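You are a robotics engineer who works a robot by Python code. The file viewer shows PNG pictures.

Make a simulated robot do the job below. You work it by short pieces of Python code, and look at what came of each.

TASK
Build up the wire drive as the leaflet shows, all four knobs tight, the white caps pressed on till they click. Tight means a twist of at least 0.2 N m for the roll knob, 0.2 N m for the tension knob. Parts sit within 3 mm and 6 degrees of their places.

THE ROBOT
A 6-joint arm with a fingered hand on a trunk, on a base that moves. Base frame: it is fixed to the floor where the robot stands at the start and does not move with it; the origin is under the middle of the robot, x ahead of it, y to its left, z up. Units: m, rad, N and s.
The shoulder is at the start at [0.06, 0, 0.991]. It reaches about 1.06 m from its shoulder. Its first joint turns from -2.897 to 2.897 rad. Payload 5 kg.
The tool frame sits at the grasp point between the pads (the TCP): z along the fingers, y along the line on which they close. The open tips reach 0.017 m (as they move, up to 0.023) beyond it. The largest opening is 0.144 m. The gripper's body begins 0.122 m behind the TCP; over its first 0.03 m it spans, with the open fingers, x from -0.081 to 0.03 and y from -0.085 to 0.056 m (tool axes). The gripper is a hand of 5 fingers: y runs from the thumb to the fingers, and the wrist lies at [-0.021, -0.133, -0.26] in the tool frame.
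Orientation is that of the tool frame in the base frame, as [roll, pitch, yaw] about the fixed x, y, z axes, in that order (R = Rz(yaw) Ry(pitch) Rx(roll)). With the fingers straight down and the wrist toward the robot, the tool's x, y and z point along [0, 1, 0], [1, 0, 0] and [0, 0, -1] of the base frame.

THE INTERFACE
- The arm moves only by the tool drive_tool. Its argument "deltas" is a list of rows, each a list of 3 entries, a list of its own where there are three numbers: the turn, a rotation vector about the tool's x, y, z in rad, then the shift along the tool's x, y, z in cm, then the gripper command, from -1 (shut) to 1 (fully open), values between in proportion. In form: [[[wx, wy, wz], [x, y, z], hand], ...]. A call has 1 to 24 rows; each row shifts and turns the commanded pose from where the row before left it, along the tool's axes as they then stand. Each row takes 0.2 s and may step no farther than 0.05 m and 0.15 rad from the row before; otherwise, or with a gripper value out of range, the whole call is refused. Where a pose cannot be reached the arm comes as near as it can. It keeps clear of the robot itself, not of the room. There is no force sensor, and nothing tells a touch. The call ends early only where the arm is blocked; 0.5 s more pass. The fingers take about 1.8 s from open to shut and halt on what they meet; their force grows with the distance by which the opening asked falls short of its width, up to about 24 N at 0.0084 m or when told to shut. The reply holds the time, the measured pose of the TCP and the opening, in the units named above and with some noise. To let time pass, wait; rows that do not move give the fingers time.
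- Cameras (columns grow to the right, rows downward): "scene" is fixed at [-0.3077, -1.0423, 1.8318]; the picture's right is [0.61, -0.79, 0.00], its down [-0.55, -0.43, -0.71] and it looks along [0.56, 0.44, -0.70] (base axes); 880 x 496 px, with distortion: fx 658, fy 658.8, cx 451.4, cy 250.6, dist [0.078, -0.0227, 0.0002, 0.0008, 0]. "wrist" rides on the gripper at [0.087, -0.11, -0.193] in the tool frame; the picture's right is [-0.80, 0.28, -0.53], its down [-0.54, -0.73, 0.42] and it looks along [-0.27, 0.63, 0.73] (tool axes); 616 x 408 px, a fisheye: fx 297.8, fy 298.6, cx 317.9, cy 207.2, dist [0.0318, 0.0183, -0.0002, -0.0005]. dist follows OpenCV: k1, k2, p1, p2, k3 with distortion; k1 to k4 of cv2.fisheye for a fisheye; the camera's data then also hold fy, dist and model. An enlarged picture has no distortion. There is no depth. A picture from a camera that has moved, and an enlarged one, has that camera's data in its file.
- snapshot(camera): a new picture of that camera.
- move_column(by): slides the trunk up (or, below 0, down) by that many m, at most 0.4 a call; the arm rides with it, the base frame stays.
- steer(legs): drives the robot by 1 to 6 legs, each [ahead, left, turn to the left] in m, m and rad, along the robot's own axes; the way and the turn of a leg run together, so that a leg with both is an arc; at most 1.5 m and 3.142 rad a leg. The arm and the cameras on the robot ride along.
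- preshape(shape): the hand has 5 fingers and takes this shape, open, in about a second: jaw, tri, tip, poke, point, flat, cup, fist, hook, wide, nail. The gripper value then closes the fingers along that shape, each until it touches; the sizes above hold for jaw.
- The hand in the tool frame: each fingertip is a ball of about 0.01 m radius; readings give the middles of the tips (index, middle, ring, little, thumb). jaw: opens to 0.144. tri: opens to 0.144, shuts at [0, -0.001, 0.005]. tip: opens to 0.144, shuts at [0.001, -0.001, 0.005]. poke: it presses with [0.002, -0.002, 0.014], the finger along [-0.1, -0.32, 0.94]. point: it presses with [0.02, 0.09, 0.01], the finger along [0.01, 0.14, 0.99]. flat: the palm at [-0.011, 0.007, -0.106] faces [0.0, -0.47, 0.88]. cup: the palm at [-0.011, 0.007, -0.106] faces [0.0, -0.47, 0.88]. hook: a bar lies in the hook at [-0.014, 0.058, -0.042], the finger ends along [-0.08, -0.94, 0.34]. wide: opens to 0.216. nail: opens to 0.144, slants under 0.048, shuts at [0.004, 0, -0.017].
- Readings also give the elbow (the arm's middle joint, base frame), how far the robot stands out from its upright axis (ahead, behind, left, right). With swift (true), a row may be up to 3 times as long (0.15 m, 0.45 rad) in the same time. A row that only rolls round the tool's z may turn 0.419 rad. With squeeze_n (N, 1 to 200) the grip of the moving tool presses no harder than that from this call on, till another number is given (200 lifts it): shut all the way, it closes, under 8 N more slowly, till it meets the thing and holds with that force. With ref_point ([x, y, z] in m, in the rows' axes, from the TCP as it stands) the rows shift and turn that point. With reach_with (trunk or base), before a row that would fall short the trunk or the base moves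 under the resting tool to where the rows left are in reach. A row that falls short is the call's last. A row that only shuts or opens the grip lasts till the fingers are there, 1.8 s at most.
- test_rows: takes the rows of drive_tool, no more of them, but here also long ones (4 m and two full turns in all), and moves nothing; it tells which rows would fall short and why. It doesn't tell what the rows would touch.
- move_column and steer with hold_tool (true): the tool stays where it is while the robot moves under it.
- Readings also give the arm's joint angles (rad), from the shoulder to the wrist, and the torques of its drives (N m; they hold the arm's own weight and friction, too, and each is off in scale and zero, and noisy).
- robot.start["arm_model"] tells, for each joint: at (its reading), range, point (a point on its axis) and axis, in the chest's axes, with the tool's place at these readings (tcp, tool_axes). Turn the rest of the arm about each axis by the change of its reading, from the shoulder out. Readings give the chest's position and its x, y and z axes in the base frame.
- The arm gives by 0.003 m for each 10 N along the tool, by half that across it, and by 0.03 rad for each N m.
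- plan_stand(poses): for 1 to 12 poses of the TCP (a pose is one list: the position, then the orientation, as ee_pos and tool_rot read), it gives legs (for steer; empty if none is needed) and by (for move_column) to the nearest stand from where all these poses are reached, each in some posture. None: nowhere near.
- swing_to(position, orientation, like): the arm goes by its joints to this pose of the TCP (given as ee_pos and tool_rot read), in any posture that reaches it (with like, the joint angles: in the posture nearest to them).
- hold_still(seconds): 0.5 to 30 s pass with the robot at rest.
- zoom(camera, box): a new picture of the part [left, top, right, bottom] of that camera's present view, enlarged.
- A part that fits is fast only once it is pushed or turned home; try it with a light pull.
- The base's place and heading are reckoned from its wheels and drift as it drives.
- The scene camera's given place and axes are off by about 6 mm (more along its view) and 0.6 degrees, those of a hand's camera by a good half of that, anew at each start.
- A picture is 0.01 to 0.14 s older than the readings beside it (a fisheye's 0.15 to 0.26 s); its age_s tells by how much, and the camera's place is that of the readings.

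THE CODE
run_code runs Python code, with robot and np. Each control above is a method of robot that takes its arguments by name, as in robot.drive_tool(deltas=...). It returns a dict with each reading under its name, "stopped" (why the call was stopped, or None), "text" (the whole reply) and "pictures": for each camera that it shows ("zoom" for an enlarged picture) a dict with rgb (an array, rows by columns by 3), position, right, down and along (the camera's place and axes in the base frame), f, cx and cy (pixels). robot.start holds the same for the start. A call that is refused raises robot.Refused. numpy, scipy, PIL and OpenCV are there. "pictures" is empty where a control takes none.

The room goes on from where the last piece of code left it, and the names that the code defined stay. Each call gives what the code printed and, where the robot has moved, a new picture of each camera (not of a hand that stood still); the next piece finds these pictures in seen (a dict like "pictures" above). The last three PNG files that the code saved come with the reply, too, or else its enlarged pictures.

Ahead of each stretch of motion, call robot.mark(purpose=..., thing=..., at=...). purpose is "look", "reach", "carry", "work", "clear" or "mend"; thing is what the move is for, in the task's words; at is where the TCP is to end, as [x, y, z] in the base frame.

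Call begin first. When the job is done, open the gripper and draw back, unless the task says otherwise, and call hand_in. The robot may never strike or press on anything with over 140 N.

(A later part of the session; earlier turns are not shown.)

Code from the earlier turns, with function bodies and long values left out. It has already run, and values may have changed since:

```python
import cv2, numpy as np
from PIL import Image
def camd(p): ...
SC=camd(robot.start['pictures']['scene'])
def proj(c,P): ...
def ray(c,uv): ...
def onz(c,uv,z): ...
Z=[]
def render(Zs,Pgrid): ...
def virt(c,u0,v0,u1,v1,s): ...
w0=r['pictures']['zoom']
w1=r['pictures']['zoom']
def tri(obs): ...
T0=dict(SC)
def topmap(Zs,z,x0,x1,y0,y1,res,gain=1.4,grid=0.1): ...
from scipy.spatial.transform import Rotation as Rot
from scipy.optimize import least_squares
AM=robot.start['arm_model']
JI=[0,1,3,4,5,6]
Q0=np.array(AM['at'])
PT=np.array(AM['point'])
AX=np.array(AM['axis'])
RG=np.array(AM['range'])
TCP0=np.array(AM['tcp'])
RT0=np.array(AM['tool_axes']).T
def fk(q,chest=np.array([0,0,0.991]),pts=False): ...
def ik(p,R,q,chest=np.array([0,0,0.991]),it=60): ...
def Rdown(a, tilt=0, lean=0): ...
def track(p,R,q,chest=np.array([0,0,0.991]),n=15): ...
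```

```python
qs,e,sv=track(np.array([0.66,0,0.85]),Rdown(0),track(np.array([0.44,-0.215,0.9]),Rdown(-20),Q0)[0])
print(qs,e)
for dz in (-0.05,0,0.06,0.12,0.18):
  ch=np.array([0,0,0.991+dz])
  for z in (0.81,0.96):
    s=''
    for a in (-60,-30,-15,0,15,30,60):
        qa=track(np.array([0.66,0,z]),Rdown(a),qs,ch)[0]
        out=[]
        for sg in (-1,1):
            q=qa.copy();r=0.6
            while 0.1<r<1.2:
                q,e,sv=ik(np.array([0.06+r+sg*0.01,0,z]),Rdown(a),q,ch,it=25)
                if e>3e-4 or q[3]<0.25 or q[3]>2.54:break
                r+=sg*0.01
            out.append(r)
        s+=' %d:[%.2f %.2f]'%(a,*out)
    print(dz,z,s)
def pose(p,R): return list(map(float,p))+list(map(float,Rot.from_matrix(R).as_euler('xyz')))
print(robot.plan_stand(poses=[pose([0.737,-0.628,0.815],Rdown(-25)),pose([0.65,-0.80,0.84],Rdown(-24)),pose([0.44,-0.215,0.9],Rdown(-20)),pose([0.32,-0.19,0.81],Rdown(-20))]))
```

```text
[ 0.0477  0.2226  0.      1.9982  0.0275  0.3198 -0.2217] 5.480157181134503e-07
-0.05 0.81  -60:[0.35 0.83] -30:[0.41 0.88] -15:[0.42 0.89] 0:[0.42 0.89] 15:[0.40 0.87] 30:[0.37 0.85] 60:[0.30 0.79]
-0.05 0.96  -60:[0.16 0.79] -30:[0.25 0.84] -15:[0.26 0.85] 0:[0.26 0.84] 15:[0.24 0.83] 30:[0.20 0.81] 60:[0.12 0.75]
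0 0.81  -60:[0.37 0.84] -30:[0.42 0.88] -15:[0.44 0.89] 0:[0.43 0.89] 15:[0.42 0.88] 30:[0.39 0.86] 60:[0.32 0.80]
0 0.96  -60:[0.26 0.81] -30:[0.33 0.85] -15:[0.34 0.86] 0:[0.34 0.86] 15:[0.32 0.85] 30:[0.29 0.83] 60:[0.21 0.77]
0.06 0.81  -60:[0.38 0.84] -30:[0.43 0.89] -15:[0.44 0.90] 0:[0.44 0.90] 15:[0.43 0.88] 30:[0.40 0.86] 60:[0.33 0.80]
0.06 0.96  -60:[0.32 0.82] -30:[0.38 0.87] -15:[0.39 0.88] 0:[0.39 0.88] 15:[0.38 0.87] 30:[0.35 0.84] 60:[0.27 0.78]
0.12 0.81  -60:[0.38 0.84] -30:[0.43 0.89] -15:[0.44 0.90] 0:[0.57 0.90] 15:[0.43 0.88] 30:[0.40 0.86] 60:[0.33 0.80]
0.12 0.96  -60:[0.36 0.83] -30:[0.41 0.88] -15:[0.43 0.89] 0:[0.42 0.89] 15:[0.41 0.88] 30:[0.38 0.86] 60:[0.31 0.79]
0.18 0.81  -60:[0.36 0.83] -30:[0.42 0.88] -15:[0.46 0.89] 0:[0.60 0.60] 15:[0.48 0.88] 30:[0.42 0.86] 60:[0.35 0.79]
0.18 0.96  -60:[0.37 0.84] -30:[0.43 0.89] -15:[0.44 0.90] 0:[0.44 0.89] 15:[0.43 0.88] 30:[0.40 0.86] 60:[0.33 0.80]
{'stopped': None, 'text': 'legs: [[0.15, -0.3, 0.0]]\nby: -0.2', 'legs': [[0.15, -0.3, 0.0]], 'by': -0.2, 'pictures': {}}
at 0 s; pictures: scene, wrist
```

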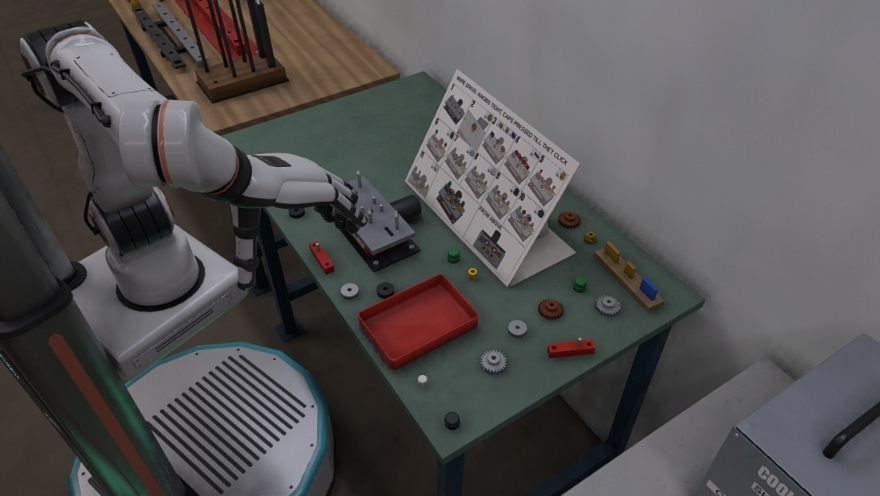

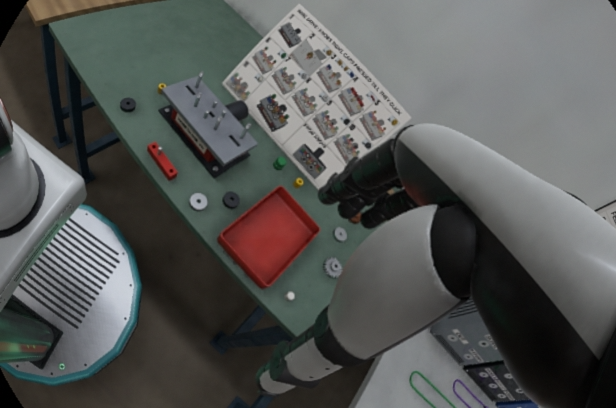

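```python
def lookcam(c,P,half,npx=500,up=np.array([0,0,1.])):
    d=np.array(P,float)-c['position'];D=np.linalg.norm(d);d/=D
    r=np.cross(d,up);r/=np.linalg.norm(r);dn=np.cross(d,r)
    return dict(position=c['position'],right=r,down=dn,along=d,f=npx/2*D/half,cx=npx/2-.5,cy=npx/2-.5,n=npx)
def rend(Zs,v,gain=1.5):
    n=v['n'];U,V=np.meshgrid(np.arange(n),np.arange(n))
    G=(v['position']+ray(v,np.stack([U,V],-1).reshape(-1,2))).reshape(n,n,3)
    return np.clip(render(Zs,G)*gain,0,255).astype(np.uint8)
def tile(ims,nc):
    ims=list(ims)
    while len(ims)%nc: ims.append(np.zeros_like(ims[0]))
    return np.vstack([np.hstack(ims[i:i+nc]) for i in range(0,len(ims),nc)])
items=[('pinion',(1364,658)),('green',(887,718)),('sleeve',(954,785)),('gear',(1027,1090)),('roll',(1111,974)),('press',(649,840)),('knob',(883,1294)),('cap',(779,1156)),('g1',(1441,708)),('g2',(1502,770)),('g3',(1566,834)),('arm',(1340,1040))]
ims=[]
for n,uv in items:
    P=onz(T0,uv,0.81 if n[0]!='g' or len(n)>2 else 0.83);v=lookcam(SC,P,0.03,480)
    im=rend(Z,v);cv2.putText(im,'%s el %.1f'%(n,np.degrees(np.arcsin(-v['along'][2]))),(5,20),0,0.6,(255,255,0),2);ims.append(im)
Image.fromarray(tile(ims,4)).save('parts.png')
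```

```text
at 0 s; pictures: parts.png
```

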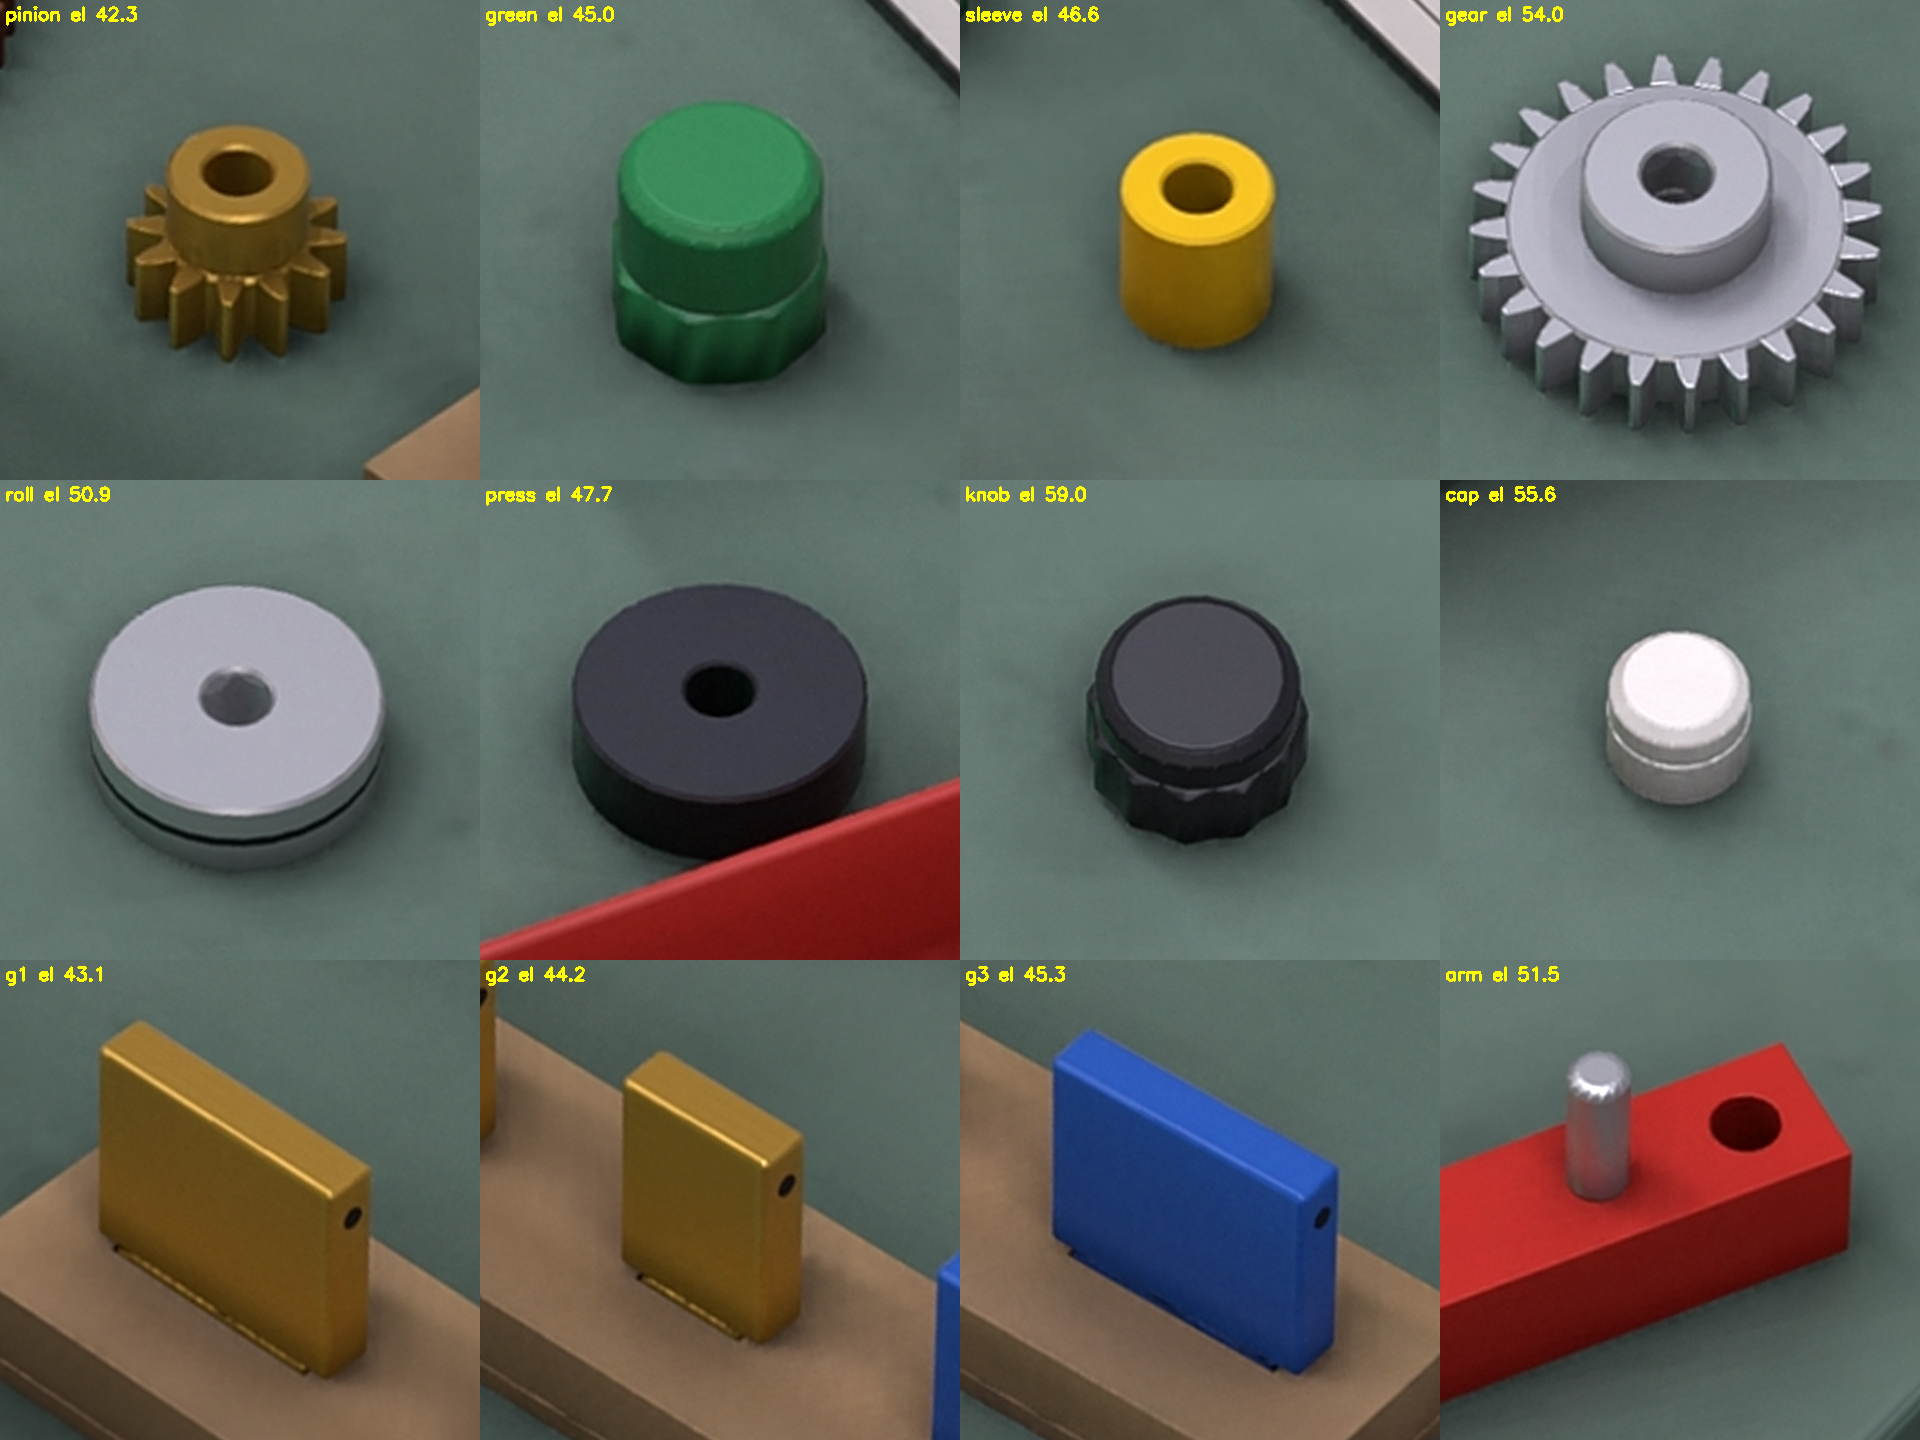

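```python
robot.mark(purpose='reach',thing='pinion',at=[0.737,-0.628,0.82])
r=robot.preshape(shape='tip');print(r['text'])
a=robot.zoom(camera='scene',box=[190,120,400,300])['pictures']['zoom']
b=robot.zoom(camera='wrist',box=[130,250,380,408])['pictures']['zoom']
print(camd(b))
c=robot.zoom(camera='scene',box=[40,200,520,496])['pictures']['zoom']
print(camd(c))
```

```text
time_s: 0.9
ee_pos: [0.0825, -0.4479, 1.1683]
tool_rot: [3.141, -0.001, 1.57]
width: 0.14
shape: tip
fingertips: [[0.0018, 0.0754, 0.0063], [-0.0126, -0.005, -0.0598], [-0.0373, -0.0102, -0.0757], [-0.0512, -0.0132, -0.0799], [0.0002, -0.0832, 0.0026]]
joint angles: [1.801, 0.115, 0.0, 1.328, -0.178, 2.279, -2.503]
joint torques: [0.29, -21.04, -0.67, -13.81, 2.05, 1.67, -0.02]
elbow: [0.0427, -0.0782, 1.3395]
trunk travel left (down, up): [-0.4, 0.19]
robot x, y, heading: [0.0005, -0.0012, 0.003]
stands out: [0.319, 0.319, 0.319, 0.537]
chest position: [-0.001, -0.0011, 0.9911]
chest axes: [[1.0, 0.0, 0.0006], [0.0, 1.0, 0.0008], [-0.0006, -0.0008, 1.0]]
{'position': array([-0.0256, -0.3597,  1.361 ]), 'right': array([ 0.2817, -0.7978,  0.5332]), 'down': array([-0.7262, -0.5404, -0.4249]), 'along': array([ 0.6271, -0.2675, -0.7316]), 'f': 565.6, 'cx': 477.3, 'cy': 12.1, 'age_s': 0.179}
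{'position': array([-0.3077, -1.0423,  1.8318]), 'right': array([ 0.6126, -0.7904,  0.    ]), 'down': array([-0.5546, -0.4299, -0.7125]), 'along': array([ 0.5631,  0.4365, -0.7017]), 'f': 1117.7, 'cx': 722.7, 'cy': 85.6, 'age_s': 0.074}
at 1 s; pictures: scene, wrist, 036_zoom.png, 037_zoom.png, 038_zoom.png
```

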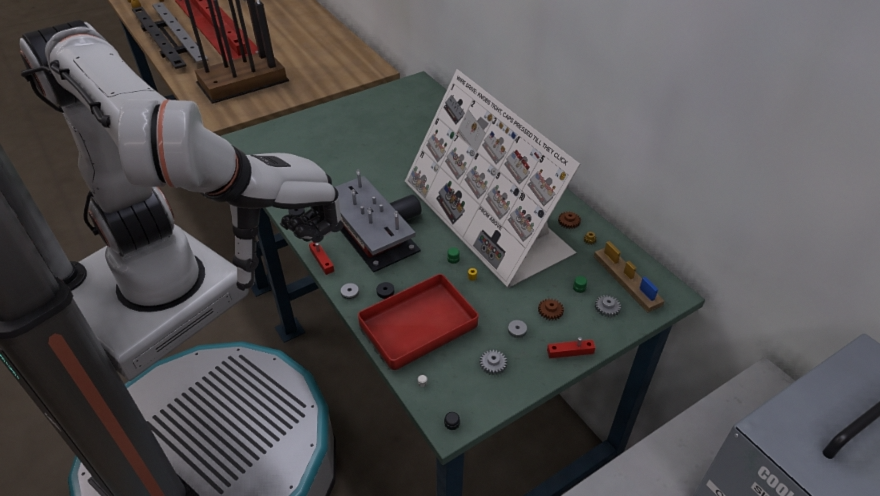

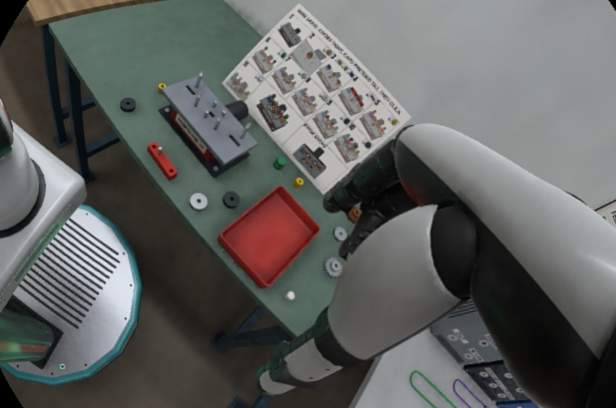

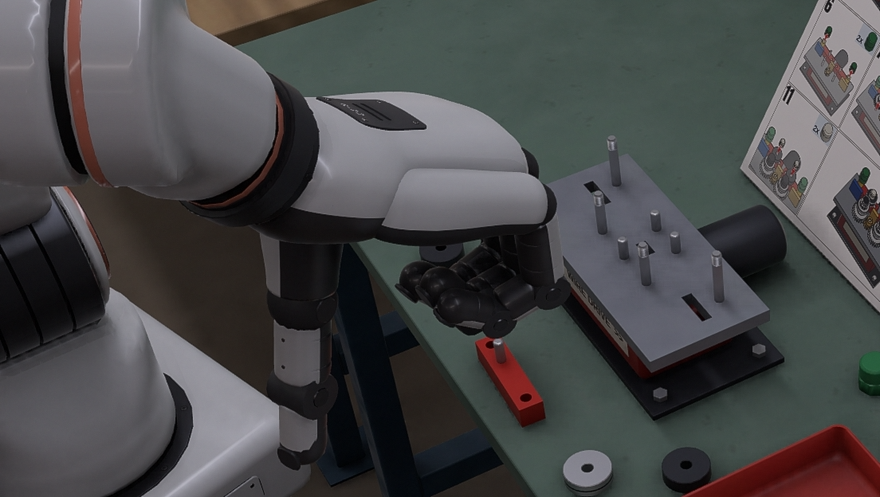

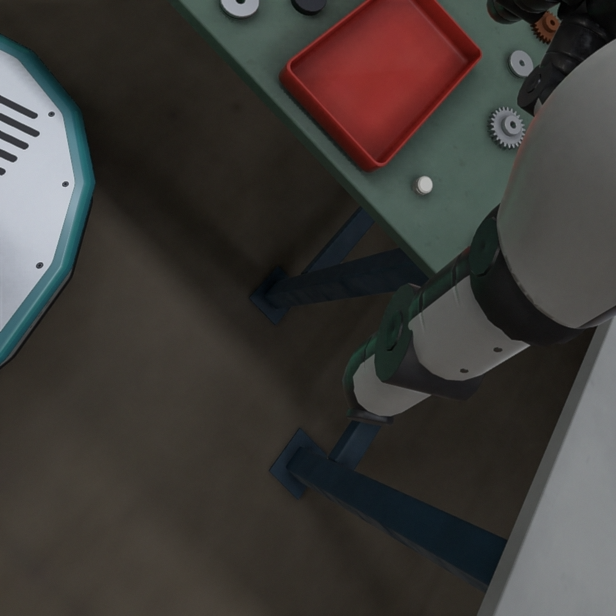

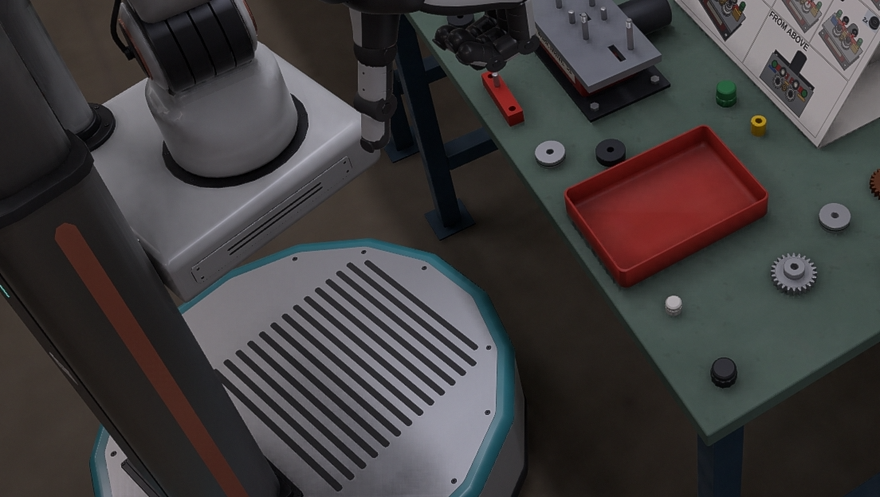

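```python
print('leg plate',onz(b,[(249,296),(277,325),(277,265)],0.005))
print('other leg',onz(b,[(269,470),(301,427),(298,499)],0.005))
print('left leg',onz(c,[(425,213),(444,240),(476,222)],0.005))
print('platform',onz(c,[(174,274),(362,137),(260,43)],0.82))
EB=np.array([np.cos(np.radians(-18.5)),np.sin(np.radians(-18.5)),0]);EL=np.array([-EB[1],EB[0],0]);EZ=np.array([0,0,1.])
def Rz(a): return Rot.from_rotvec([0,0,np.radians(a)]).as_matrix()
LC=np.array([[0.505,-0.5635,0.8],[0.648,-0.616,1.065],[0.7836,-0.212,1.065],[0.6417,-0.16,0.8]])
_u,_v=np.meshgrid(np.linspace(0,1,60),np.linspace(0,1,80))
LP=(LC[0]+_u.reshape(-1,1)*(LC[1]-LC[0])+_v.reshape(-1,1)*(LC[3]-LC[0]))
HP={'cam':([0.087,-0.11,-0.193],0.025),'wrist':([-0.021,-0.133,-0.26],0.055),'w2':([-0.021,-0.091,-0.204],0.05),'palm':([-0.02,-0.04,-0.15],0.055),'kn1':([0.012,0.04,-0.10],0.02),'kn4':([-0.06,0.03,-0.10],0.02),'thumb':([0,-0.07,-0.09],0.03),'idx':([0.01,0.05,-0.05],0.015)}
def leafclear(p,R):
    d={k:np.linalg.norm(LP-(p+R@np.array(v[0])),axis=1).min()-v[1] for k,v in HP.items()}
    k=min(d,key=d.get);return k,round(d[k],3)
def reach(base,p,R,dz=0):
    Rb=Rz(base[2]);pl=Rb.T@(np.array(p,float)-[base[0],base[1],0]);Rl=Rb.T@R;ch=np.array([0,0,0.991+dz])
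    az=np.arctan2(pl[1],pl[0]-0.06);q=qs.copy();q[0]-=az
    q,e,sv=track(pl,Rl,q,ch,n=8)
    return q,e
for base in [(-0.09,-0.35,-20),(-0.04,-0.31,-20)]:
    print(base)
    for n,P,hs in [('pinion',[0.737,-0.628,0.82],[(40,0),(55,0),(40,-15),(55,-15),(55,-25),(70,-25),(30,25),(10,30)]),('g1',[0.697,-0.697,0.845],[(-24,0),(-24,15),(-24,25)]),('g2',[0.673,-0.75,0.845],[(-24,0),(-24,15)]),('g3',[0.65,-0.802,0.845],[(-24,0),(-24,15)]),('arm1',[0.315,-0.195,0.815],[(-18,0)]),('arm2',[0.44,-0.745,0.815],[(48,0)]),('tensR',[0.446,-0.31,0.93],[(-20,0),(-100,0),(60,0)]),('green1',[0.5,-0.422,0.82],[(-20,0)])]:
        for h,t in hs:
            R=Rdown(h,t);q,e=reach(base,P,R);print('  ',n,h,t,q.round(2),round(e,4),leafclear(np.array(P),R))
```

```text
leg plate [[ 0.1484 -0.613   0.005 ]
 [ 0.1218 -0.6929  0.005 ]
 [ 0.2218 -0.6364  0.005 ]]
other leg [[-0.0944 -0.7981  0.005 ]
 [-0.0182 -0.8252  0.005 ]
 [-0.1191 -0.8734  0.005 ]]
left leg [[0.478  0.3531 0.005 ]
 [0.4543 0.2687 0.005 ]
 [0.5267 0.2514 0.005 ]]
platform [[-0.0998 -0.1164  0.82  ]
 [ 0.1605 -0.1168  0.82  ]
 [ 0.1882  0.1278  0.82  ]]
(-0.09, -0.35, -20)
   pinion 40 0 [ 0.14  1.29  0.    0.31  0.15  1.57 -1.73] 0.0092 ('cam', np.float64(0.01))
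   pinion 55 0 [ 0.14  1.24  0.    0.42  0.13  1.69 -2.02] 0.0392 ('cam', np.float64(0.04))
   pinion 40 -15 [ 0.1   0.93  0.    0.97  0.4   0.99 -1.85] 0.0 ('w2', np.float64(0.005))
   pinion 55 -15 [ 0.13  1.07  0.    0.72  0.32  1.31 -2.13] 0.0 ('w2', np.float64(0.028))
   pinion 55 -25 [ 0.12  0.89  0.    1.06  0.56  0.99 -2.3 ] 0.0 ('w2', np.float64(0.007))
   pinion 70 -25 [ 0.16  1.03  0.    0.81  0.42  1.33 -2.54] 0.0 ('w2', np.float64(0.034))
   pinion 30 25 [ 0.2   1.35  0.    0.28  0.18  1.81 -1.5 ] 0.0715 ('cam', np.float64(0.05))
   pinion 10 30 [ 0.22  1.43  0.    0.17  0.29  1.65 -1.14] 0.0252 ('cam', np.float64(0.033))
   g1 -24 0 [ 0.1   0.76  0.    1.19 -0.12  0.63 -0.23] 0.0 ('cam', np.float64(-0.013))
   g1 -24 15 [ 0.2   0.79  0.    1.18  0.34  0.7  -0.58] 0.0 ('cam', np.float64(0.005))
   g1 -24 25 [ 0.26  0.83  0.    1.15  0.57  0.8  -0.75] 0.0 ('cam', np.float64(0.036))
   g2 -24 0 [ 0.19  0.77  0.    1.17 -0.03  0.65 -0.38] 0.0 ('cam', np.float64(0.003))
   g2 -24 15 [ 0.29  0.82  0.    1.12  0.37  0.78 -0.69] 0.0 ('cam', np.float64(0.056))
   g3 -24 0 [ 0.27  0.8   0.    1.12  0.04  0.69 -0.53] 0.0 ('cam', np.float64(0.057))
   g3 -24 15 [ 0.37  0.87  0.    1.03  0.36  0.86 -0.78] 0.0 ('cam', np.float64(0.111))
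   arm1 -18 0 [-1.09 -0.17  0.    2.55 -1.21  0.78  1.64] 0.0 ('idx', np.float64(0.242))
   arm2 48 0 [ 0.54  0.68  0.    1.4   0.24  1.49 -2.44] 0.0 ('idx', np.float64(0.129))
   tensR -20 0 [-0.59 -0.18  0.    2.23 -0.8   0.72  0.83] 0.0 ('idx', np.float64(0.15))
   tensR -100 0 [-0.73  0.26  0.    1.73 -1.13  1.86  1.67] 0.0 ('idx', np.float64(0.179))
   tensR 60 0 [-0.2   0.04  0.    2.01  0.43  1.15 -1.91] 0.0 ('kn4', np.float64(0.157))
   green1 -20 0 [-0.28  0.11  0.    2.23 -0.85  0.28  0.92] 0.0 ('idx', np.float64(0.02))
(-0.04, -0.31, -20)
   pinion 40 0 [ 0.22  1.13  0.    0.61  0.22  1.49 -1.85] 0.0 ('cam', np.float64(0.01))
   pinion 55 0 [ 0.22  1.3   0.    0.28  0.07  1.84 -2.12] 0.0207 ('cam', np.float64(0.04))
   pinion 40 -15 [ 0.19  0.84  0.    1.13  0.47  0.99 -1.99] 0.0 ('w2', np.float64(0.005))
   pinion 55 -15 [ 0.21  0.96  0.    0.92  0.37  1.29 -2.26] 0.0 ('w2', np.float64(0.028))
   pinion 55 -25 [ 0.21  0.81  0.    1.2   0.6   1.02 -2.43] 0.0 ('w2', np.float64(0.007))
   pinion 70 -25 [ 0.24  0.94  0.    0.98  0.45  1.34 -2.67] 0.0 ('w2', np.float64(0.034))
   pinion 30 25 [ 0.27  1.31  0.    0.36  0.16  1.86 -1.61] 0.0517 ('cam', np.float64(0.05))
   pinion 10 30 [ 0.3   1.34  0.    0.32  0.31  1.66 -1.26] 0.0063 ('cam', np.float64(0.033))
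   g1 -24 0 [ 0.2   0.68  0.    1.32  0.01  0.58 -0.39] 0.0 ('cam', np.float64(-0.013))
   g1 -24 15 [ 0.3   0.73  0.    1.28  0.44  0.72 -0.74] 0.0 ('cam', np.float64(0.005))
   g1 -24 25 [ 0.36  0.78  0.    1.23  0.62  0.85 -0.9 ] 0.0 ('cam', np.float64(0.036))
   g2 -24 0 [ 0.28  0.71  0.    1.28  0.09  0.62 -0.55] 0.0 ('cam', np.float64(0.003))
   g2 -24 15 [ 0.38  0.78  0.    1.2   0.43  0.8  -0.84] 0.0 ('cam', np.float64(0.056))
   g3 -24 0 [ 0.37  0.75  0.    1.2   0.15  0.68 -0.69] 0.0 ('cam', np.float64(0.057))
   g3 -24 15 [ 0.46  0.84  0.    1.08  0.41  0.9  -0.91] 0.0 ('cam', np.float64(0.111))
   arm1 -18 0 [-1.11 -0.42  0.    2.57 -1.15  0.84  1.54] 0.1211 ('idx', np.float64(0.242))
   arm2 48 0 [ 0.64  0.69  0.    1.38  0.19  1.57 -2.54] 0.0 ('idx', np.float64(0.129))
   tensR -20 0 [-0.5  -0.35  0.    2.38 -0.72  0.69  0.69] 0.0 ('idx', np.float64(0.15))
   tensR -100 0 [-0.69  0.1   0.    1.94 -1.11  1.78  1.69] 0.0 ('idx', np.float64(0.179))
   tensR 60 0 [-0.08 -0.07  0.    2.13  0.4   1.23 -2.03] 0.0 ('kn4', np.float64(0.157))
   green1 -20 0 [-0.16  0.    0.    2.36 -0.66  0.2   0.68] 0.0 ('idx', np.float64(0.02))
at 1 s; pictures: none, as the robot has not moved
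```

```python
r=robot.steer(legs=[[-0.11,-0.365,0.0]]);print(r['text'])
```

```text
time_s: 3.6
ee_pos: [-0.0234, -0.824, 1.1682]
tool_rot: [3.141, -0.003, 1.574]
width: 0.14
shape: tip
fingertips: [[0.0018, 0.0754, 0.0063], [-0.0139, -0.0048, -0.0666], [-0.0365, -0.0096, -0.0796], [-0.0519, -0.0118, -0.0865], [0.0002, -0.0832, 0.0026]]
joint angles: [1.799, 0.115, 0.0, 1.326, -0.18, 2.281, -2.505]
joint torques: [-0.06, -21.29, -0.25, -14.13, 1.96, 1.7, 0.0]
elbow: [-0.068, -0.4532, 1.3379]
trunk travel left (down, up): [-0.4, 0.19]
robot x, y, heading: [-0.1061, -0.3739, 0.004]
stands out: [0.319, 0.319, 0.319, 0.537]
chest position: [-0.1095, -0.3758, 0.9902]
chest axes: [[1.0, 0.0027, 0.0006], [-0.0027, 1.0, 0.0009], [-0.0006, -0.0009, 1.0]]
at 4 s; pictures: scene, wrist
```

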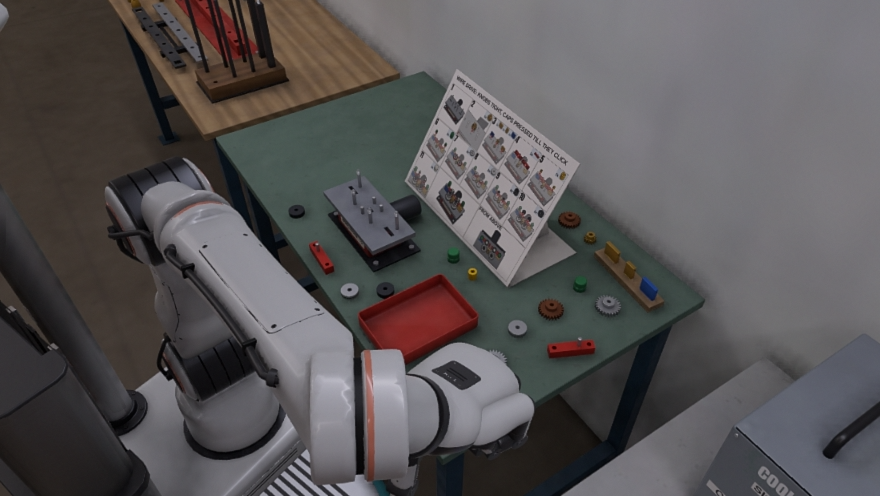

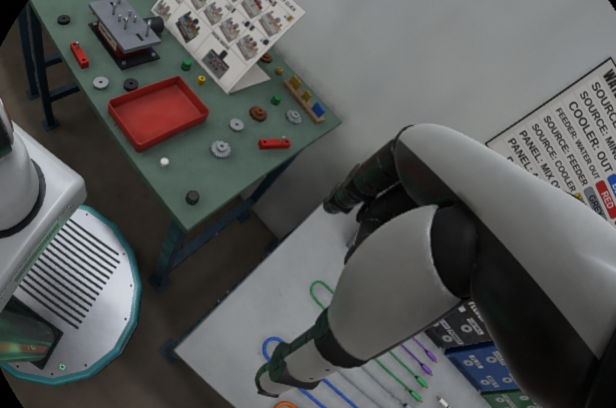

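```python
def zoomP(cam,c,P,hw):
    u,v=proj(c,P)[0]
    W,H=(880,496) if cam=='scene' else (616,408)
    hh=hw*H/W if cam=='scene' else hw
    box=[max(0,u-hw),max(0,v-hh),min(W,u+hw),min(H,v+hh)]
    return robot.zoom(camera=cam,box=[int(round(x)) for x in box])['pictures']['zoom']
ST=r
Z1=[robot.zoom(camera='scene',box=[l,t,l+146,t+82])['pictures']['zoom'] for t in (150,205) for l in (270,330)]
W1=camd(seen['wrist'])
wa=zoomP('wrist',W1,[0.44,-0.22,0.87],45);wb=zoomP('wrist',W1,[0.65,-0.7,0.82],45);wc=zoomP('wrist',W1,[0.3,-0.6,0.81],60)
vD=lookcam(SC,[0.44,-0.21,0.86],0.15,1200)
Image.fromarray(rend(Z1,vD)).save('a.png')
Image.fromarray(np.clip(np.hstack([wa['rgb'],wb['rgb'],wc['rgb']])*1.4,0,255).astype(np.uint8)).save('b.png')
```

```text
at 4 s; pictures: a.png, b.png
```

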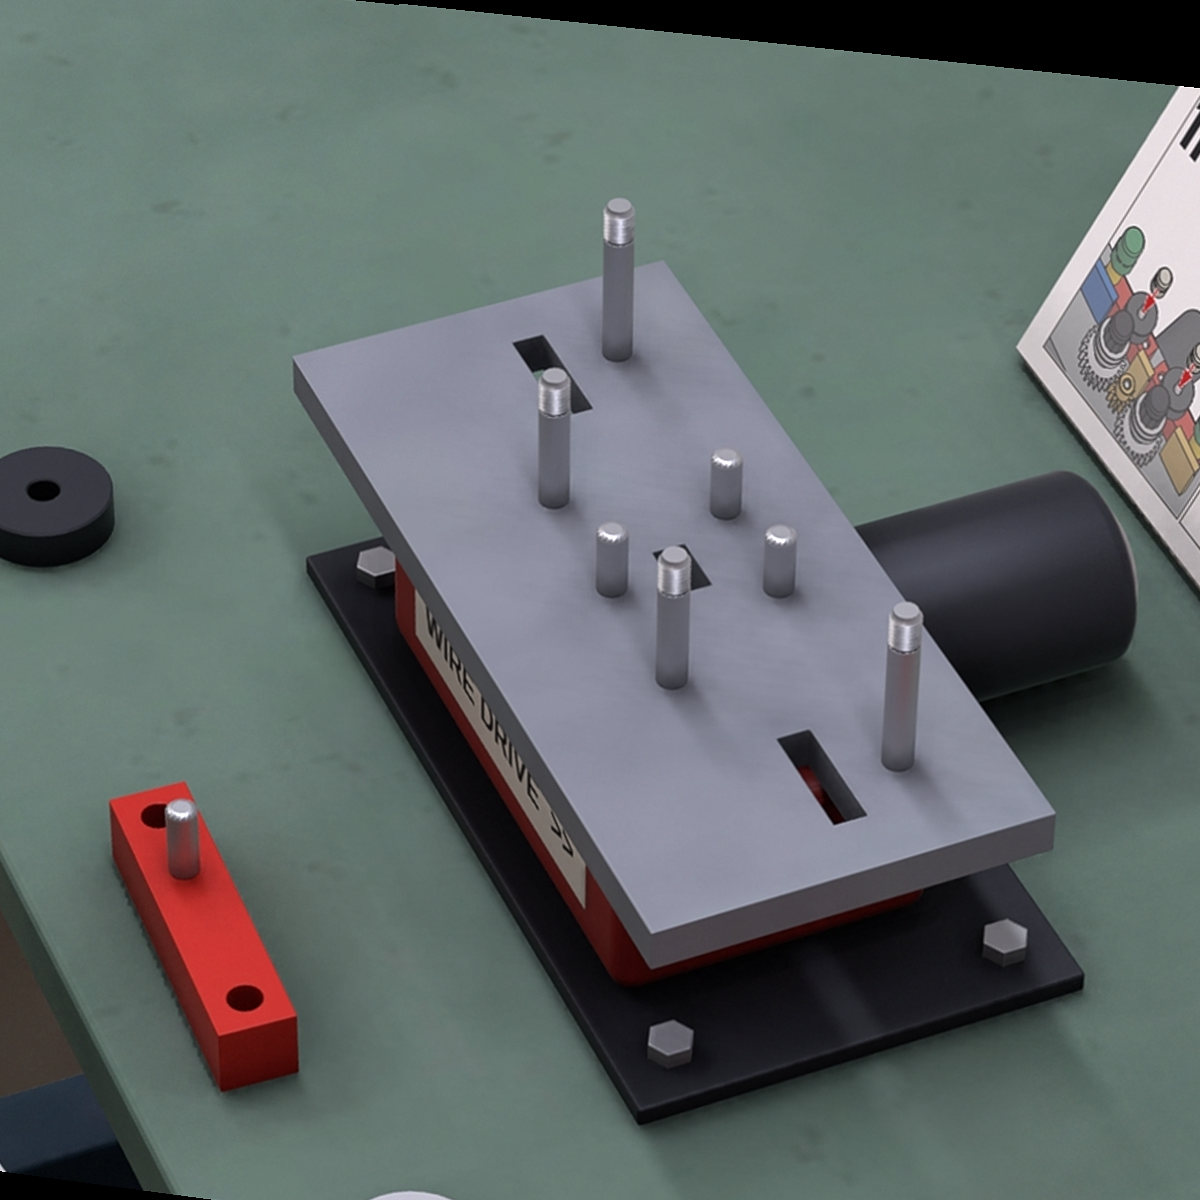

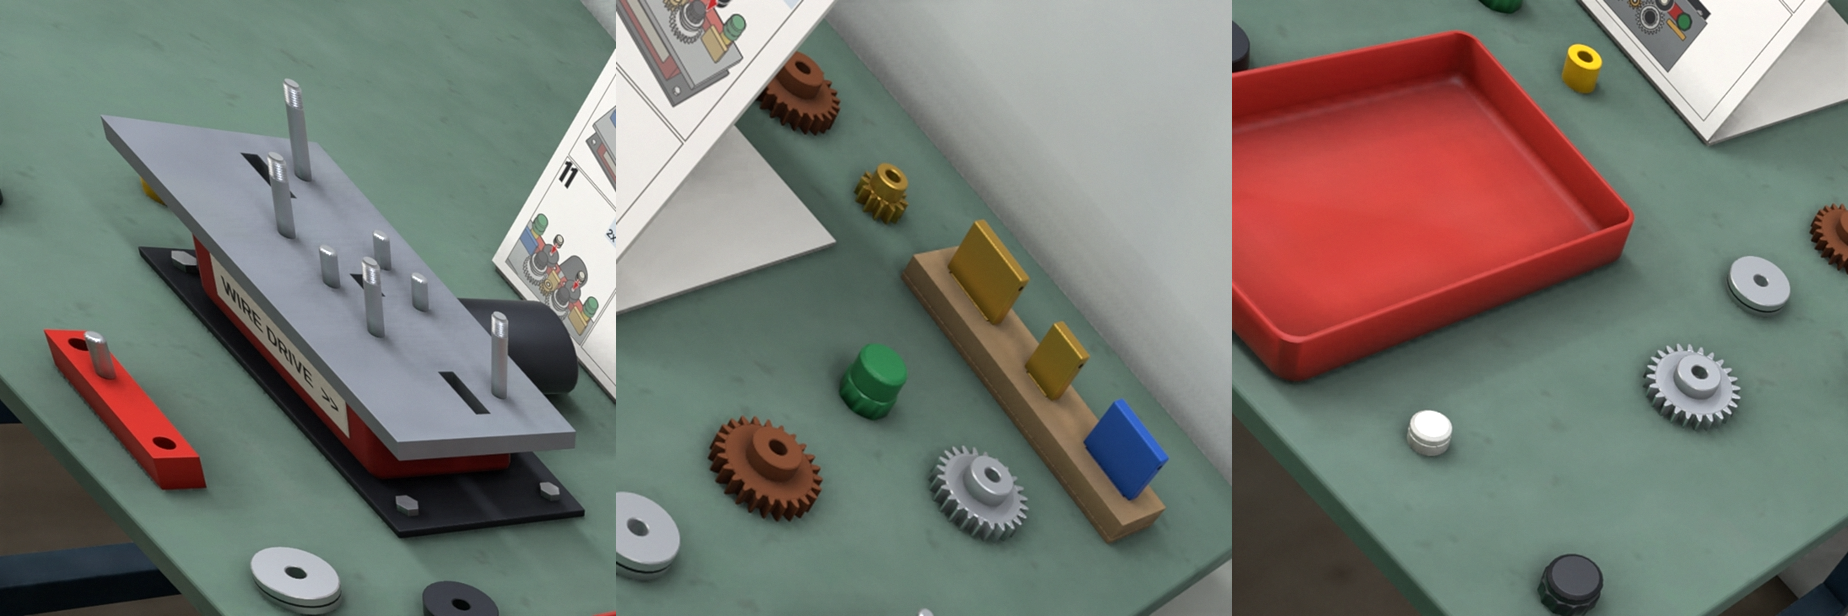

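```python
def Cmat(c): return np.c_[c['right'],c['down'],c['along']]
def orth(M):
    U,_,V=np.linalg.svd(M);return U@V
def movecam(c,d):
    # d: shift and turn in the camera's own axes
    C=Cmat(c);C2=C@Rot.from_rotvec(d[3:6]).as_matrix();o=dict(c)
    o['position']=c['position']+C@d[:3];o['right'],o['down'],o['along']=C2.T;return o
def worldcam(c,d,ctr):
    R=Rot.from_rotvec(d[3:6]).as_matrix();o=dict(c)
    o['position']=ctr+R@(c['position']-ctr)+d[:3];o['right'],o['down'],o['along']=(R@Cmat(c)).T;return o
OBS=[] # (view key, cam, name, uv)
def addobs(key,c,dct):
    for n,uv in dct.items(): OBS.append((key,camd(c),n,np.array(uv,float)))
addobs('S',vD,dict(FL=(293,357),BL=(664,261),BR=(1055,813),FR=(651,935),tensL=(619,206),rollL=(554,375),pivL=(726,456),pin=(612,529),pivR=(780,532),rollR=(674,554),tensR=(905,610),bFL=(307,557),bFR=(641,1113),bBR=(1084,974),sR1=(778,739),sR2=(809,730),sR3=(867,815),sR4=(835,824),a1pin=(181,806),a1hole=(245,998),press2=(43,490)))
addobs('S',T0,dict(pinion=(1366,645),foot=(1316,708),brown2=(1230,890),gear1=(1428,879),roll2=(1111,969),green2=(1331,805),brown1=(1295,579),sleeve1=(954,775),gear2=(1027,1075),cap1=(779,1148),knob1=(883,1283),roll1=(524,838),press1=(649,834)))
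addobs('W1',wa,dict(FL=(101,116),BL=(316,142),BR=(575,431),FR=(397,442),tensL=(291,83),rollL=(275,156),pivL=(380,234),pin=(326,249),pivR=(419,277),rollR=(370,262),tensR=(500,317),bFL=(139,247),bFR=(400,533),bBR=(584,512),sR1=(439,372),sR2=(456,372),sR3=(491,412),sR4=(473,413),a1pin=(94,336),a1hole=(164,443),roll1=(296,573),press1=(461,604)))
addobs('W1',wb,dict(pinion=(274,176),foot=(220,241),brown2=(162,448),gear1=(377,474),roll2=(21,528),green2=(266,364),brown1=(187,66)))
addobs('W1',wc,dict(sleeve1=(353,56),roll2=(529,281),gear2=(468,372),cap1=(199,425),knob1=(341,574)))
addobs('W0',w1,dict(tensL=(302,108),rollL=(302,209),pivL=(378,252),pin=(343,294),pivR=(419,297),rollR=(404,321),tensR=(527,358),FL=(108,165),BL=(283,126),BR=(566,439),FR=(428,516),bFL=(104,265),bFR=(387,571),bBR=(535,484),a1pin=(128,438),a1hole=(189,539)))
addobs('W0',w0,dict(roll1=(376,410),press1=(423,408),cap1=(501,535),sleeve1=(514,385),press2=(245,260),roll2=(568,453),gear2=(562,496)))
LEVEL=[['FL','BL','BR','FR','sR1','sR2','sR3','sR4'],['bFL','bFR','bBR'],['roll1','roll2','press1','press2'],['gear1','gear2','brown1','brown2'],['tensL','tensR'],['rollL','rollR']]
CAL=dict(S=np.zeros(6),W=np.zeros(6));LM={}
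def BA(verbose=True):
    names=sorted({o[2] for o in OBS});names=[n for n in names if len({o[0] for o in OBS if o[2]==n})>1]
    keys=sorted({o[0] for o in OBS}-{'S'});ob=[o for o in OBS if o[2] in names]
    P0=np.array([tri([(o[1],o[3]) for o in ob if o[2]==n])[0] for n in names])
    ni={n:i for i,n in enumerate(names)};K=len(keys)
    pre=[(k,c,ni[n],Cmat(c).T@ray(c,uv)[0]) for k,c,n,uv in ob]
    grp={}
    for k,c,i,d in pre: grp.setdefault((k,tuple(np.round(np.r_[c['position'],c['along'],c['right']],5))),[c,[],[]]);g=grp[(k,tuple(np.round(np.r_[c['position'],c['along'],c['right']],5)))];g[1].append(i);g[2].append(d)
    def f(x,det=False):
        S=x[:6];W=x[6:12];V=x[12:12+6*K].reshape(K,6);P=x[12+6*K:].reshape(-1,3);res=[];D=[]
        for (k,_),(c,ii,dd) in grp.items():
            if k=='S': cc=worldcam(c,S,SC['position']);sg=0.0003
            else: cc=worldcam(movecam(c,W),V[keys.index(k)],c['position']);sg=0.0008
            v=P[ii]-cc['position'];dist=np.linalg.norm(v,axis=1,keepdims=True);e=v/dist-np.array(dd)@Cmat(cc).T
            res.append((e/sg).ravel());D+=[(k,names[i],np.linalg.norm(ee)*ds*1000) for i,ee,ds in zip(ii,e,dist[:,0])]
        res.append(S/np.r_[[0.006]*3,[0.008]*3]);res.append(W/np.r_[[0.003]*3,[0.005]*3])
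        for k,v in zip(keys,V): res.append(v/(np.r_[0.008,0.008,0.0007,0.002,0.002,0.008] if k=='W0' else np.r_[[0.0006]*3,[0.002]*3]))
        for g in LEVEL:
            z=np.array([P[ni[n],2] for n in g if n in ni])
            if len(z)>1: res.append((z-z.mean())/0.0002)
        return D if det else np.concatenate(res)
    s=least_squares(f,np.r_[np.zeros(12+6*K),P0.ravel()],loss='soft_l1',x_scale=0.001)
    x=s.x;CAL['S']=x[:6];CAL['W']=x[6:12];CAL['V']=dict(zip(keys,x[12:12+6*K].reshape(K,6)))
    LM.update(zip(names,x[12+6*K:].reshape(-1,3)))
    if verbose:
        print('S',CAL['S'],'W',CAL['W']);[print(k,v) for k,v in CAL['V'].items()]
        D=f(x,True);print('rms mm',np.sqrt(np.mean([d[2]**2 for d in D])),[(d[0],d[1],round(d[2],1)) for d in sorted(D,key=lambda d:-d[2])[:6]])
BA()
for n,v in LM.items():print(n,v)
```

```text
S [-0.0068  0.0007  0.0016 -0.0084 -0.      0.003 ] W [ 0.0002 -0.0006  0.0011 -0.0014 -0.0026 -0.    ]
W0 [ 0.0005 -0.0133  0.      0.0023  0.0001 -0.0024]
W1 [ 0.      0.     -0.     -0.0017  0.0003  0.0002]
rms mm 0.39665959754423313 [('W1', 'sR2', np.float64(1.3)), ('W1', 'sR4', np.float64(1.3)), ('W1', 'bBR', np.float64(1.0)), ('W1', 'sR3', np.float64(0.8)), ('W0', 'roll2', np.float64(0.8)), ('W0', 'press1', np.float64(0.8))]
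BL [ 0.5141 -0.1468  0.8786]
BR [ 0.442  -0.3625  0.8786]
FL [ 0.4163 -0.1138  0.8787]
FR [ 0.3439 -0.3297  0.8786]
a1hole [ 0.2911 -0.245   0.8292]
a1pin [ 0.3083 -0.2006  0.8497]
bBR [ 0.4587 -0.3612  0.8132]
bFL [ 0.416  -0.1173  0.8132]
bFR [ 0.3471 -0.3242  0.8132]
brown1 [ 0.7435 -0.569   0.8296]
brown2 [ 0.4889 -0.6771  0.8296]
cap1 [ 0.1995 -0.5822  0.8201]
foot [ 0.664  -0.6341  0.8128]
gear1 [ 0.5669 -0.7621  0.8296]
gear2 [ 0.3117 -0.6607  0.8296]
green2 [ 0.5807 -0.69    0.8316]
knob1 [ 0.1701 -0.6741  0.8207]
pin [ 0.4168 -0.2348  0.8982]
pinion [ 0.7211 -0.6353  0.8256]
pivL [ 0.4575 -0.2316  0.897 ]
pivR [ 0.4483 -0.261   0.8964]
press1 [ 0.3211 -0.3813  0.8201]
press2 [ 0.3757 -0.0559  0.8201]
roll1 [ 0.2736 -0.3261  0.8201]
roll2 [ 0.4058 -0.6523  0.8201]
rollL [ 0.4285 -0.2005  0.919 ]
rollR [ 0.4057 -0.2691  0.9189]
sR1 [ 0.411  -0.301   0.8786]
sR2 [ 0.4189 -0.3037  0.8787]
sR3 [ 0.4088 -0.3338  0.8787]
sR4 [ 0.4007 -0.3309  0.8786]
sleeve1 [ 0.4662 -0.4977  0.8271]
tensL [ 0.4792 -0.1679  0.9266]
tensR [ 0.4266 -0.3254  0.9265]
at 4 s; pictures: none, as the robot has not moved
```

```python
from scipy.interpolate import CubicSpline, PchipInterpolator
from scipy.spatial.transform import RotationSpline, Slerp
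LC=LC+np.array([-0.014,-0.012,0.008]);LP=LP+np.array([-0.014,-0.012,0.008])
WMAX=0.14
G={'w':0.14}
def gv(w): return float(np.clip(2*w/WMAX-1,-1,1))
def cur(): return np.array(ST['ee_pos']),Rot.from_euler('xyz',ST['tool_rot']).as_matrix()
def hd(R): return np.degrees(np.arctan2(R[1,1],R[0,1]))
def bez(pts,rad):
    # polyline with rounded corners -> dense points and their place along the list
    pts=[np.array(p,float) for p in pts];out=[pts[0]];par=[0.]
    for i in range(1,len(pts)-1):
        a,b,c=pts[i-1],pts[i],pts[i+1];la=np.linalg.norm(b-a);lc=np.linalg.norm(c-b)
        fa=min(rad/max(la,1e-9),0.5);fc=min(rad/max(lc,1e-9),0.5)
        A=b+(a-b)*fa;C=b+(c-b)*fc
        for t in np.linspace(0,1,15):
            out.append((1-t)**2*A+2*t*(1-t)*b+t*t*C);par.append((1-t)**2*(i-fa)+2*t*(1-t)*i+t*t*(i+fc))
    out.append(pts[-1]);par.append(len(pts)-1.)
    out=np.array(out);par=np.array(par)+np.arange(len(par))*1e-9
    u=np.linspace(0,par[-1],800)
    return np.stack([np.interp(u,par,out[:,k]) for k in range(3)],1),np.minimum(u,len(pts)-1)
def plan(wps,v=0.045,w=0.135,rad=0.08,acc=2.0,start=None,vend=None):
    # wps: list of (p,R,width); None keeps the value before
    p0,R0=cur() if start is None else start
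    Ps=[p0];Rs=[R0];Ws=[G['w']]
    for p,R,wd in wps:
        Ps.append(Ps[-1] if p is None else np.array(p,float));Rs.append(Rs[-1] if R is None else R);Ws.append(Ws[-1] if wd is None else wd)
    P,u=bez(Ps,rad);sl=Slerp(np.arange(len(Rs)),Rot.from_matrix(np.array(Rs)));RR=sl(u)
    dt=np.maximum(np.linalg.norm(np.diff(P,axis=0),axis=1)/v,(RR[:-1].inv()*RR[1:]).magnitude()/w)+1e-9
    s=np.r_[0,np.cumsum(dt)];T=s[-1]
    n=max(1,int(np.ceil(T+acc-1e-6))) if T>1 else (1 if T<0.35 or acc==0 else 2)
    k=np.arange(n)+0.5;ramp=max(acc,1e-6)
    sp=np.minimum(1,np.minimum(k,n-k)/ramp);sp=sp/sp.sum()*T
    ss=np.r_[0,np.cumsum(sp)]
    uu=np.interp(ss,s,u);PP=np.stack([np.interp(ss,s,P[:,k]) for k in range(3)],1);RM=sl(np.clip(uu,0,len(Rs)-1)).as_matrix()
    WW=np.interp(uu,np.arange(len(Ws)),Ws)
    rows=[]
    for i in range(n):
        rows.append([Rot.from_matrix(RM[i].T@RM[i+1]).as_rotvec().round(6).tolist(),(100*RM[i].T@(PP[i+1]-PP[i])).round(4).tolist(),gv(WW[i+1])])
    return dict(rows=rows,P=PP,R=RM,w=Ws[-1])
def chest(): return np.array(ST['chest position']),np.array(ST['chest axes']).T
def check(pl,verbose=False):
    cp,cR=chest();q=np.array(ST['joint angles']);worst=0;mj=0;cl=('',9);svm=9
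    for p,R in zip(pl['P'][1:],pl['R'][1:]):
        q2,e,sv=ik(cR.T@(p-cp),cR.T@R,q,np.zeros(3));worst=max(worst,e);mj=max(mj,np.abs(q2-q).max());q=q2;svm=min(svm,sv)
        c=leafclear(p,R)
        if c[1]<cl[1]:cl=c
        if verbose:print(p,round(hd(R)),q.round(2),round(e,4),c)
    t=robot.test_rows(deltas=pl['rows'][:24])
    print('rows',len(pl['rows']),'ikerr %.4f maxdq %.2f sv %.3f'%(worst,mj,svm),'q',q.round(2),'leaf',cl,'|',t['text'][:300])
    return worst<1e-3 and cl[1]>0.005
def report():
    p,R=cur();ft=np.array(ST['fingertips'])
    print('t',ST['time_s'],'p',p,'hd %.1f'%hd(R),'zaxis',R[:,2],'w',ST['width'],'idx',ft[0],'thumb',ft[4],'stopped',ST['stopped'])
def run(pl,**kw):
    global ST
    rows=pl['rows']
    for i in range(0,len(rows),24):
        ST=robot.drive_tool(deltas=rows[i:i+24],**kw)
        if ST['stopped']: print(ST['text']);break
    G['w']=pl['w'];report();p,R=cur()
    print(' err mm',((p-pl['P'][-1])*1000).round(1),'rot',Rot.from_matrix(R@pl['R'][-1].T).as_rotvec().round(4))
Rp=Rdown(65,-18)
Pp=LM['pinion'].copy()
pl=plan([([0.32,-0.80,1.10],Rdown(30,-5),0.10),(Pp+[-0.05,-0.07,0.14],Rp,0.05),(Pp+[0,0,0.055],Rp,0.04)],rad=0.2)
check(pl,True)
print(leafclear(Pp,Rp))
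```

```text
[-0.0125 -0.8232  1.166 ] 1 [ 1.78  0.12  0.    1.33 -0.17  2.26 -2.49] 0.0 ('idx', np.float64(0.614))
[ 0.0204 -0.8209  1.1595] 4 [ 1.71  0.1   0.    1.37 -0.13  2.21 -2.46] 0.0 ('idx', np.float64(0.582))
[ 0.0641 -0.8179  1.1508] 8 [ 1.61  0.09  0.    1.4  -0.09  2.14 -2.41] 0.0 ('idx', np.float64(0.54))
[ 0.1079 -0.8148  1.1421] 12 [ 1.52  0.1   0.    1.41 -0.05  2.07 -2.37] 0.0 ('idx', np.float64(0.498))
[ 0.1516 -0.8117  1.1334] 15 [ 1.42  0.12  0.    1.41 -0.01  2.01 -2.33] 0.0 ('idx', np.float64(0.456))
[ 0.1952 -0.8081  1.1242] 19 [ 1.33  0.14  0.    1.4   0.01  1.96 -2.3 ] 0.0 ('idx', np.float64(0.415))
[ 0.2385 -0.8033  1.1139] 23 [ 1.24  0.18  0.    1.38  0.04  1.91 -2.28] 0.0 ('idx', np.float64(0.373))
[ 0.2814 -0.7974  1.1028] 27 [ 1.16  0.23  0.    1.35  0.06  1.86 -2.25] 0.0 ('idx', np.float64(0.331))
[ 0.3239 -0.7906  1.0908] 30 [ 1.08  0.28  0.    1.31  0.08  1.83 -2.24] 0.0 ('idx', np.float64(0.29))
[ 0.3661 -0.7828  1.078 ] 35 [ 1.01  0.33  0.    1.27  0.11  1.78 -2.25] 0.0 ('idx', np.float64(0.249))
[ 0.4078 -0.7741  1.0644] 39 [ 0.95  0.39  0.    1.23  0.13  1.75 -2.27] 0.0 ('idx', np.float64(0.208))
[ 0.449  -0.7646  1.05  ] 43 [ 0.89  0.46  0.    1.17  0.15  1.72 -2.28] 0.0 ('idx', np.float64(0.167))
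[ 0.4898 -0.7542  1.035 ] 47 [ 0.83  0.53  0.    1.1   0.17  1.7  -2.3 ] 0.0 ('idx', np.float64(0.127))
[ 0.5301 -0.743   1.0192] 51 [ 0.78  0.61  0.    1.01  0.18  1.69 -2.33] 0.0 ('idx', np.float64(0.089))
[ 0.5698 -0.731   1.0025] 56 [ 0.72  0.71  0.    0.89  0.17  1.7  -2.37] 0.0 ('idx', np.float64(0.053))
[ 0.6086 -0.7179  0.9846] 61 [ 0.68  0.83  0.    0.74  0.16  1.74 -2.42] 0.0 ('idx', np.float64(0.028))
[ 0.6459 -0.7031  0.9647] 65 [ 0.63  0.97  0.    0.55  0.14  1.79 -2.44] 0.0 ('kn1', np.float64(0.004))
[ 0.6795 -0.6851  0.9415] 65 [ 0.58  1.13  0.    0.31  0.11  1.83 -2.37] 0.0 ('kn1', np.float64(0.021))
[ 0.7026 -0.6612  0.912 ] 65 [ 0.54  1.16  0.    0.34  0.15  1.73 -2.33] 0.0 ('palm', np.float64(0.01))
[ 0.7165 -0.6418  0.8885] 65 [ 0.51  1.14  0.    0.42  0.19  1.64 -2.31] 0.0 ('palm', np.float64(0.011))
[ 0.7211 -0.6353  0.8806] 65 [ 0.5   1.15  0.    0.44  0.2   1.61 -2.3 ] 0.0 ('palm', np.float64(0.015))
rows 21 ikerr 0.0000 maxdq 0.24 sv 0.012 q [ 0.5   1.15  0.    0.44  0.2   1.61 -2.3 ] leaf ('kn1', np.float64(0.004)) | every row is in reach
fingertips at the last pose, as now bent (base frame): [[0.754, -0.566, 0.876], [0.712, -0.635, 0.949], [0.726, -0.647, 0.968], [0.737, -0.654, 0.981], [0.687, -0.71, 0.879]]
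('w2', np.float64(0.033))
at 4 s; pictures: scene, wrist
```

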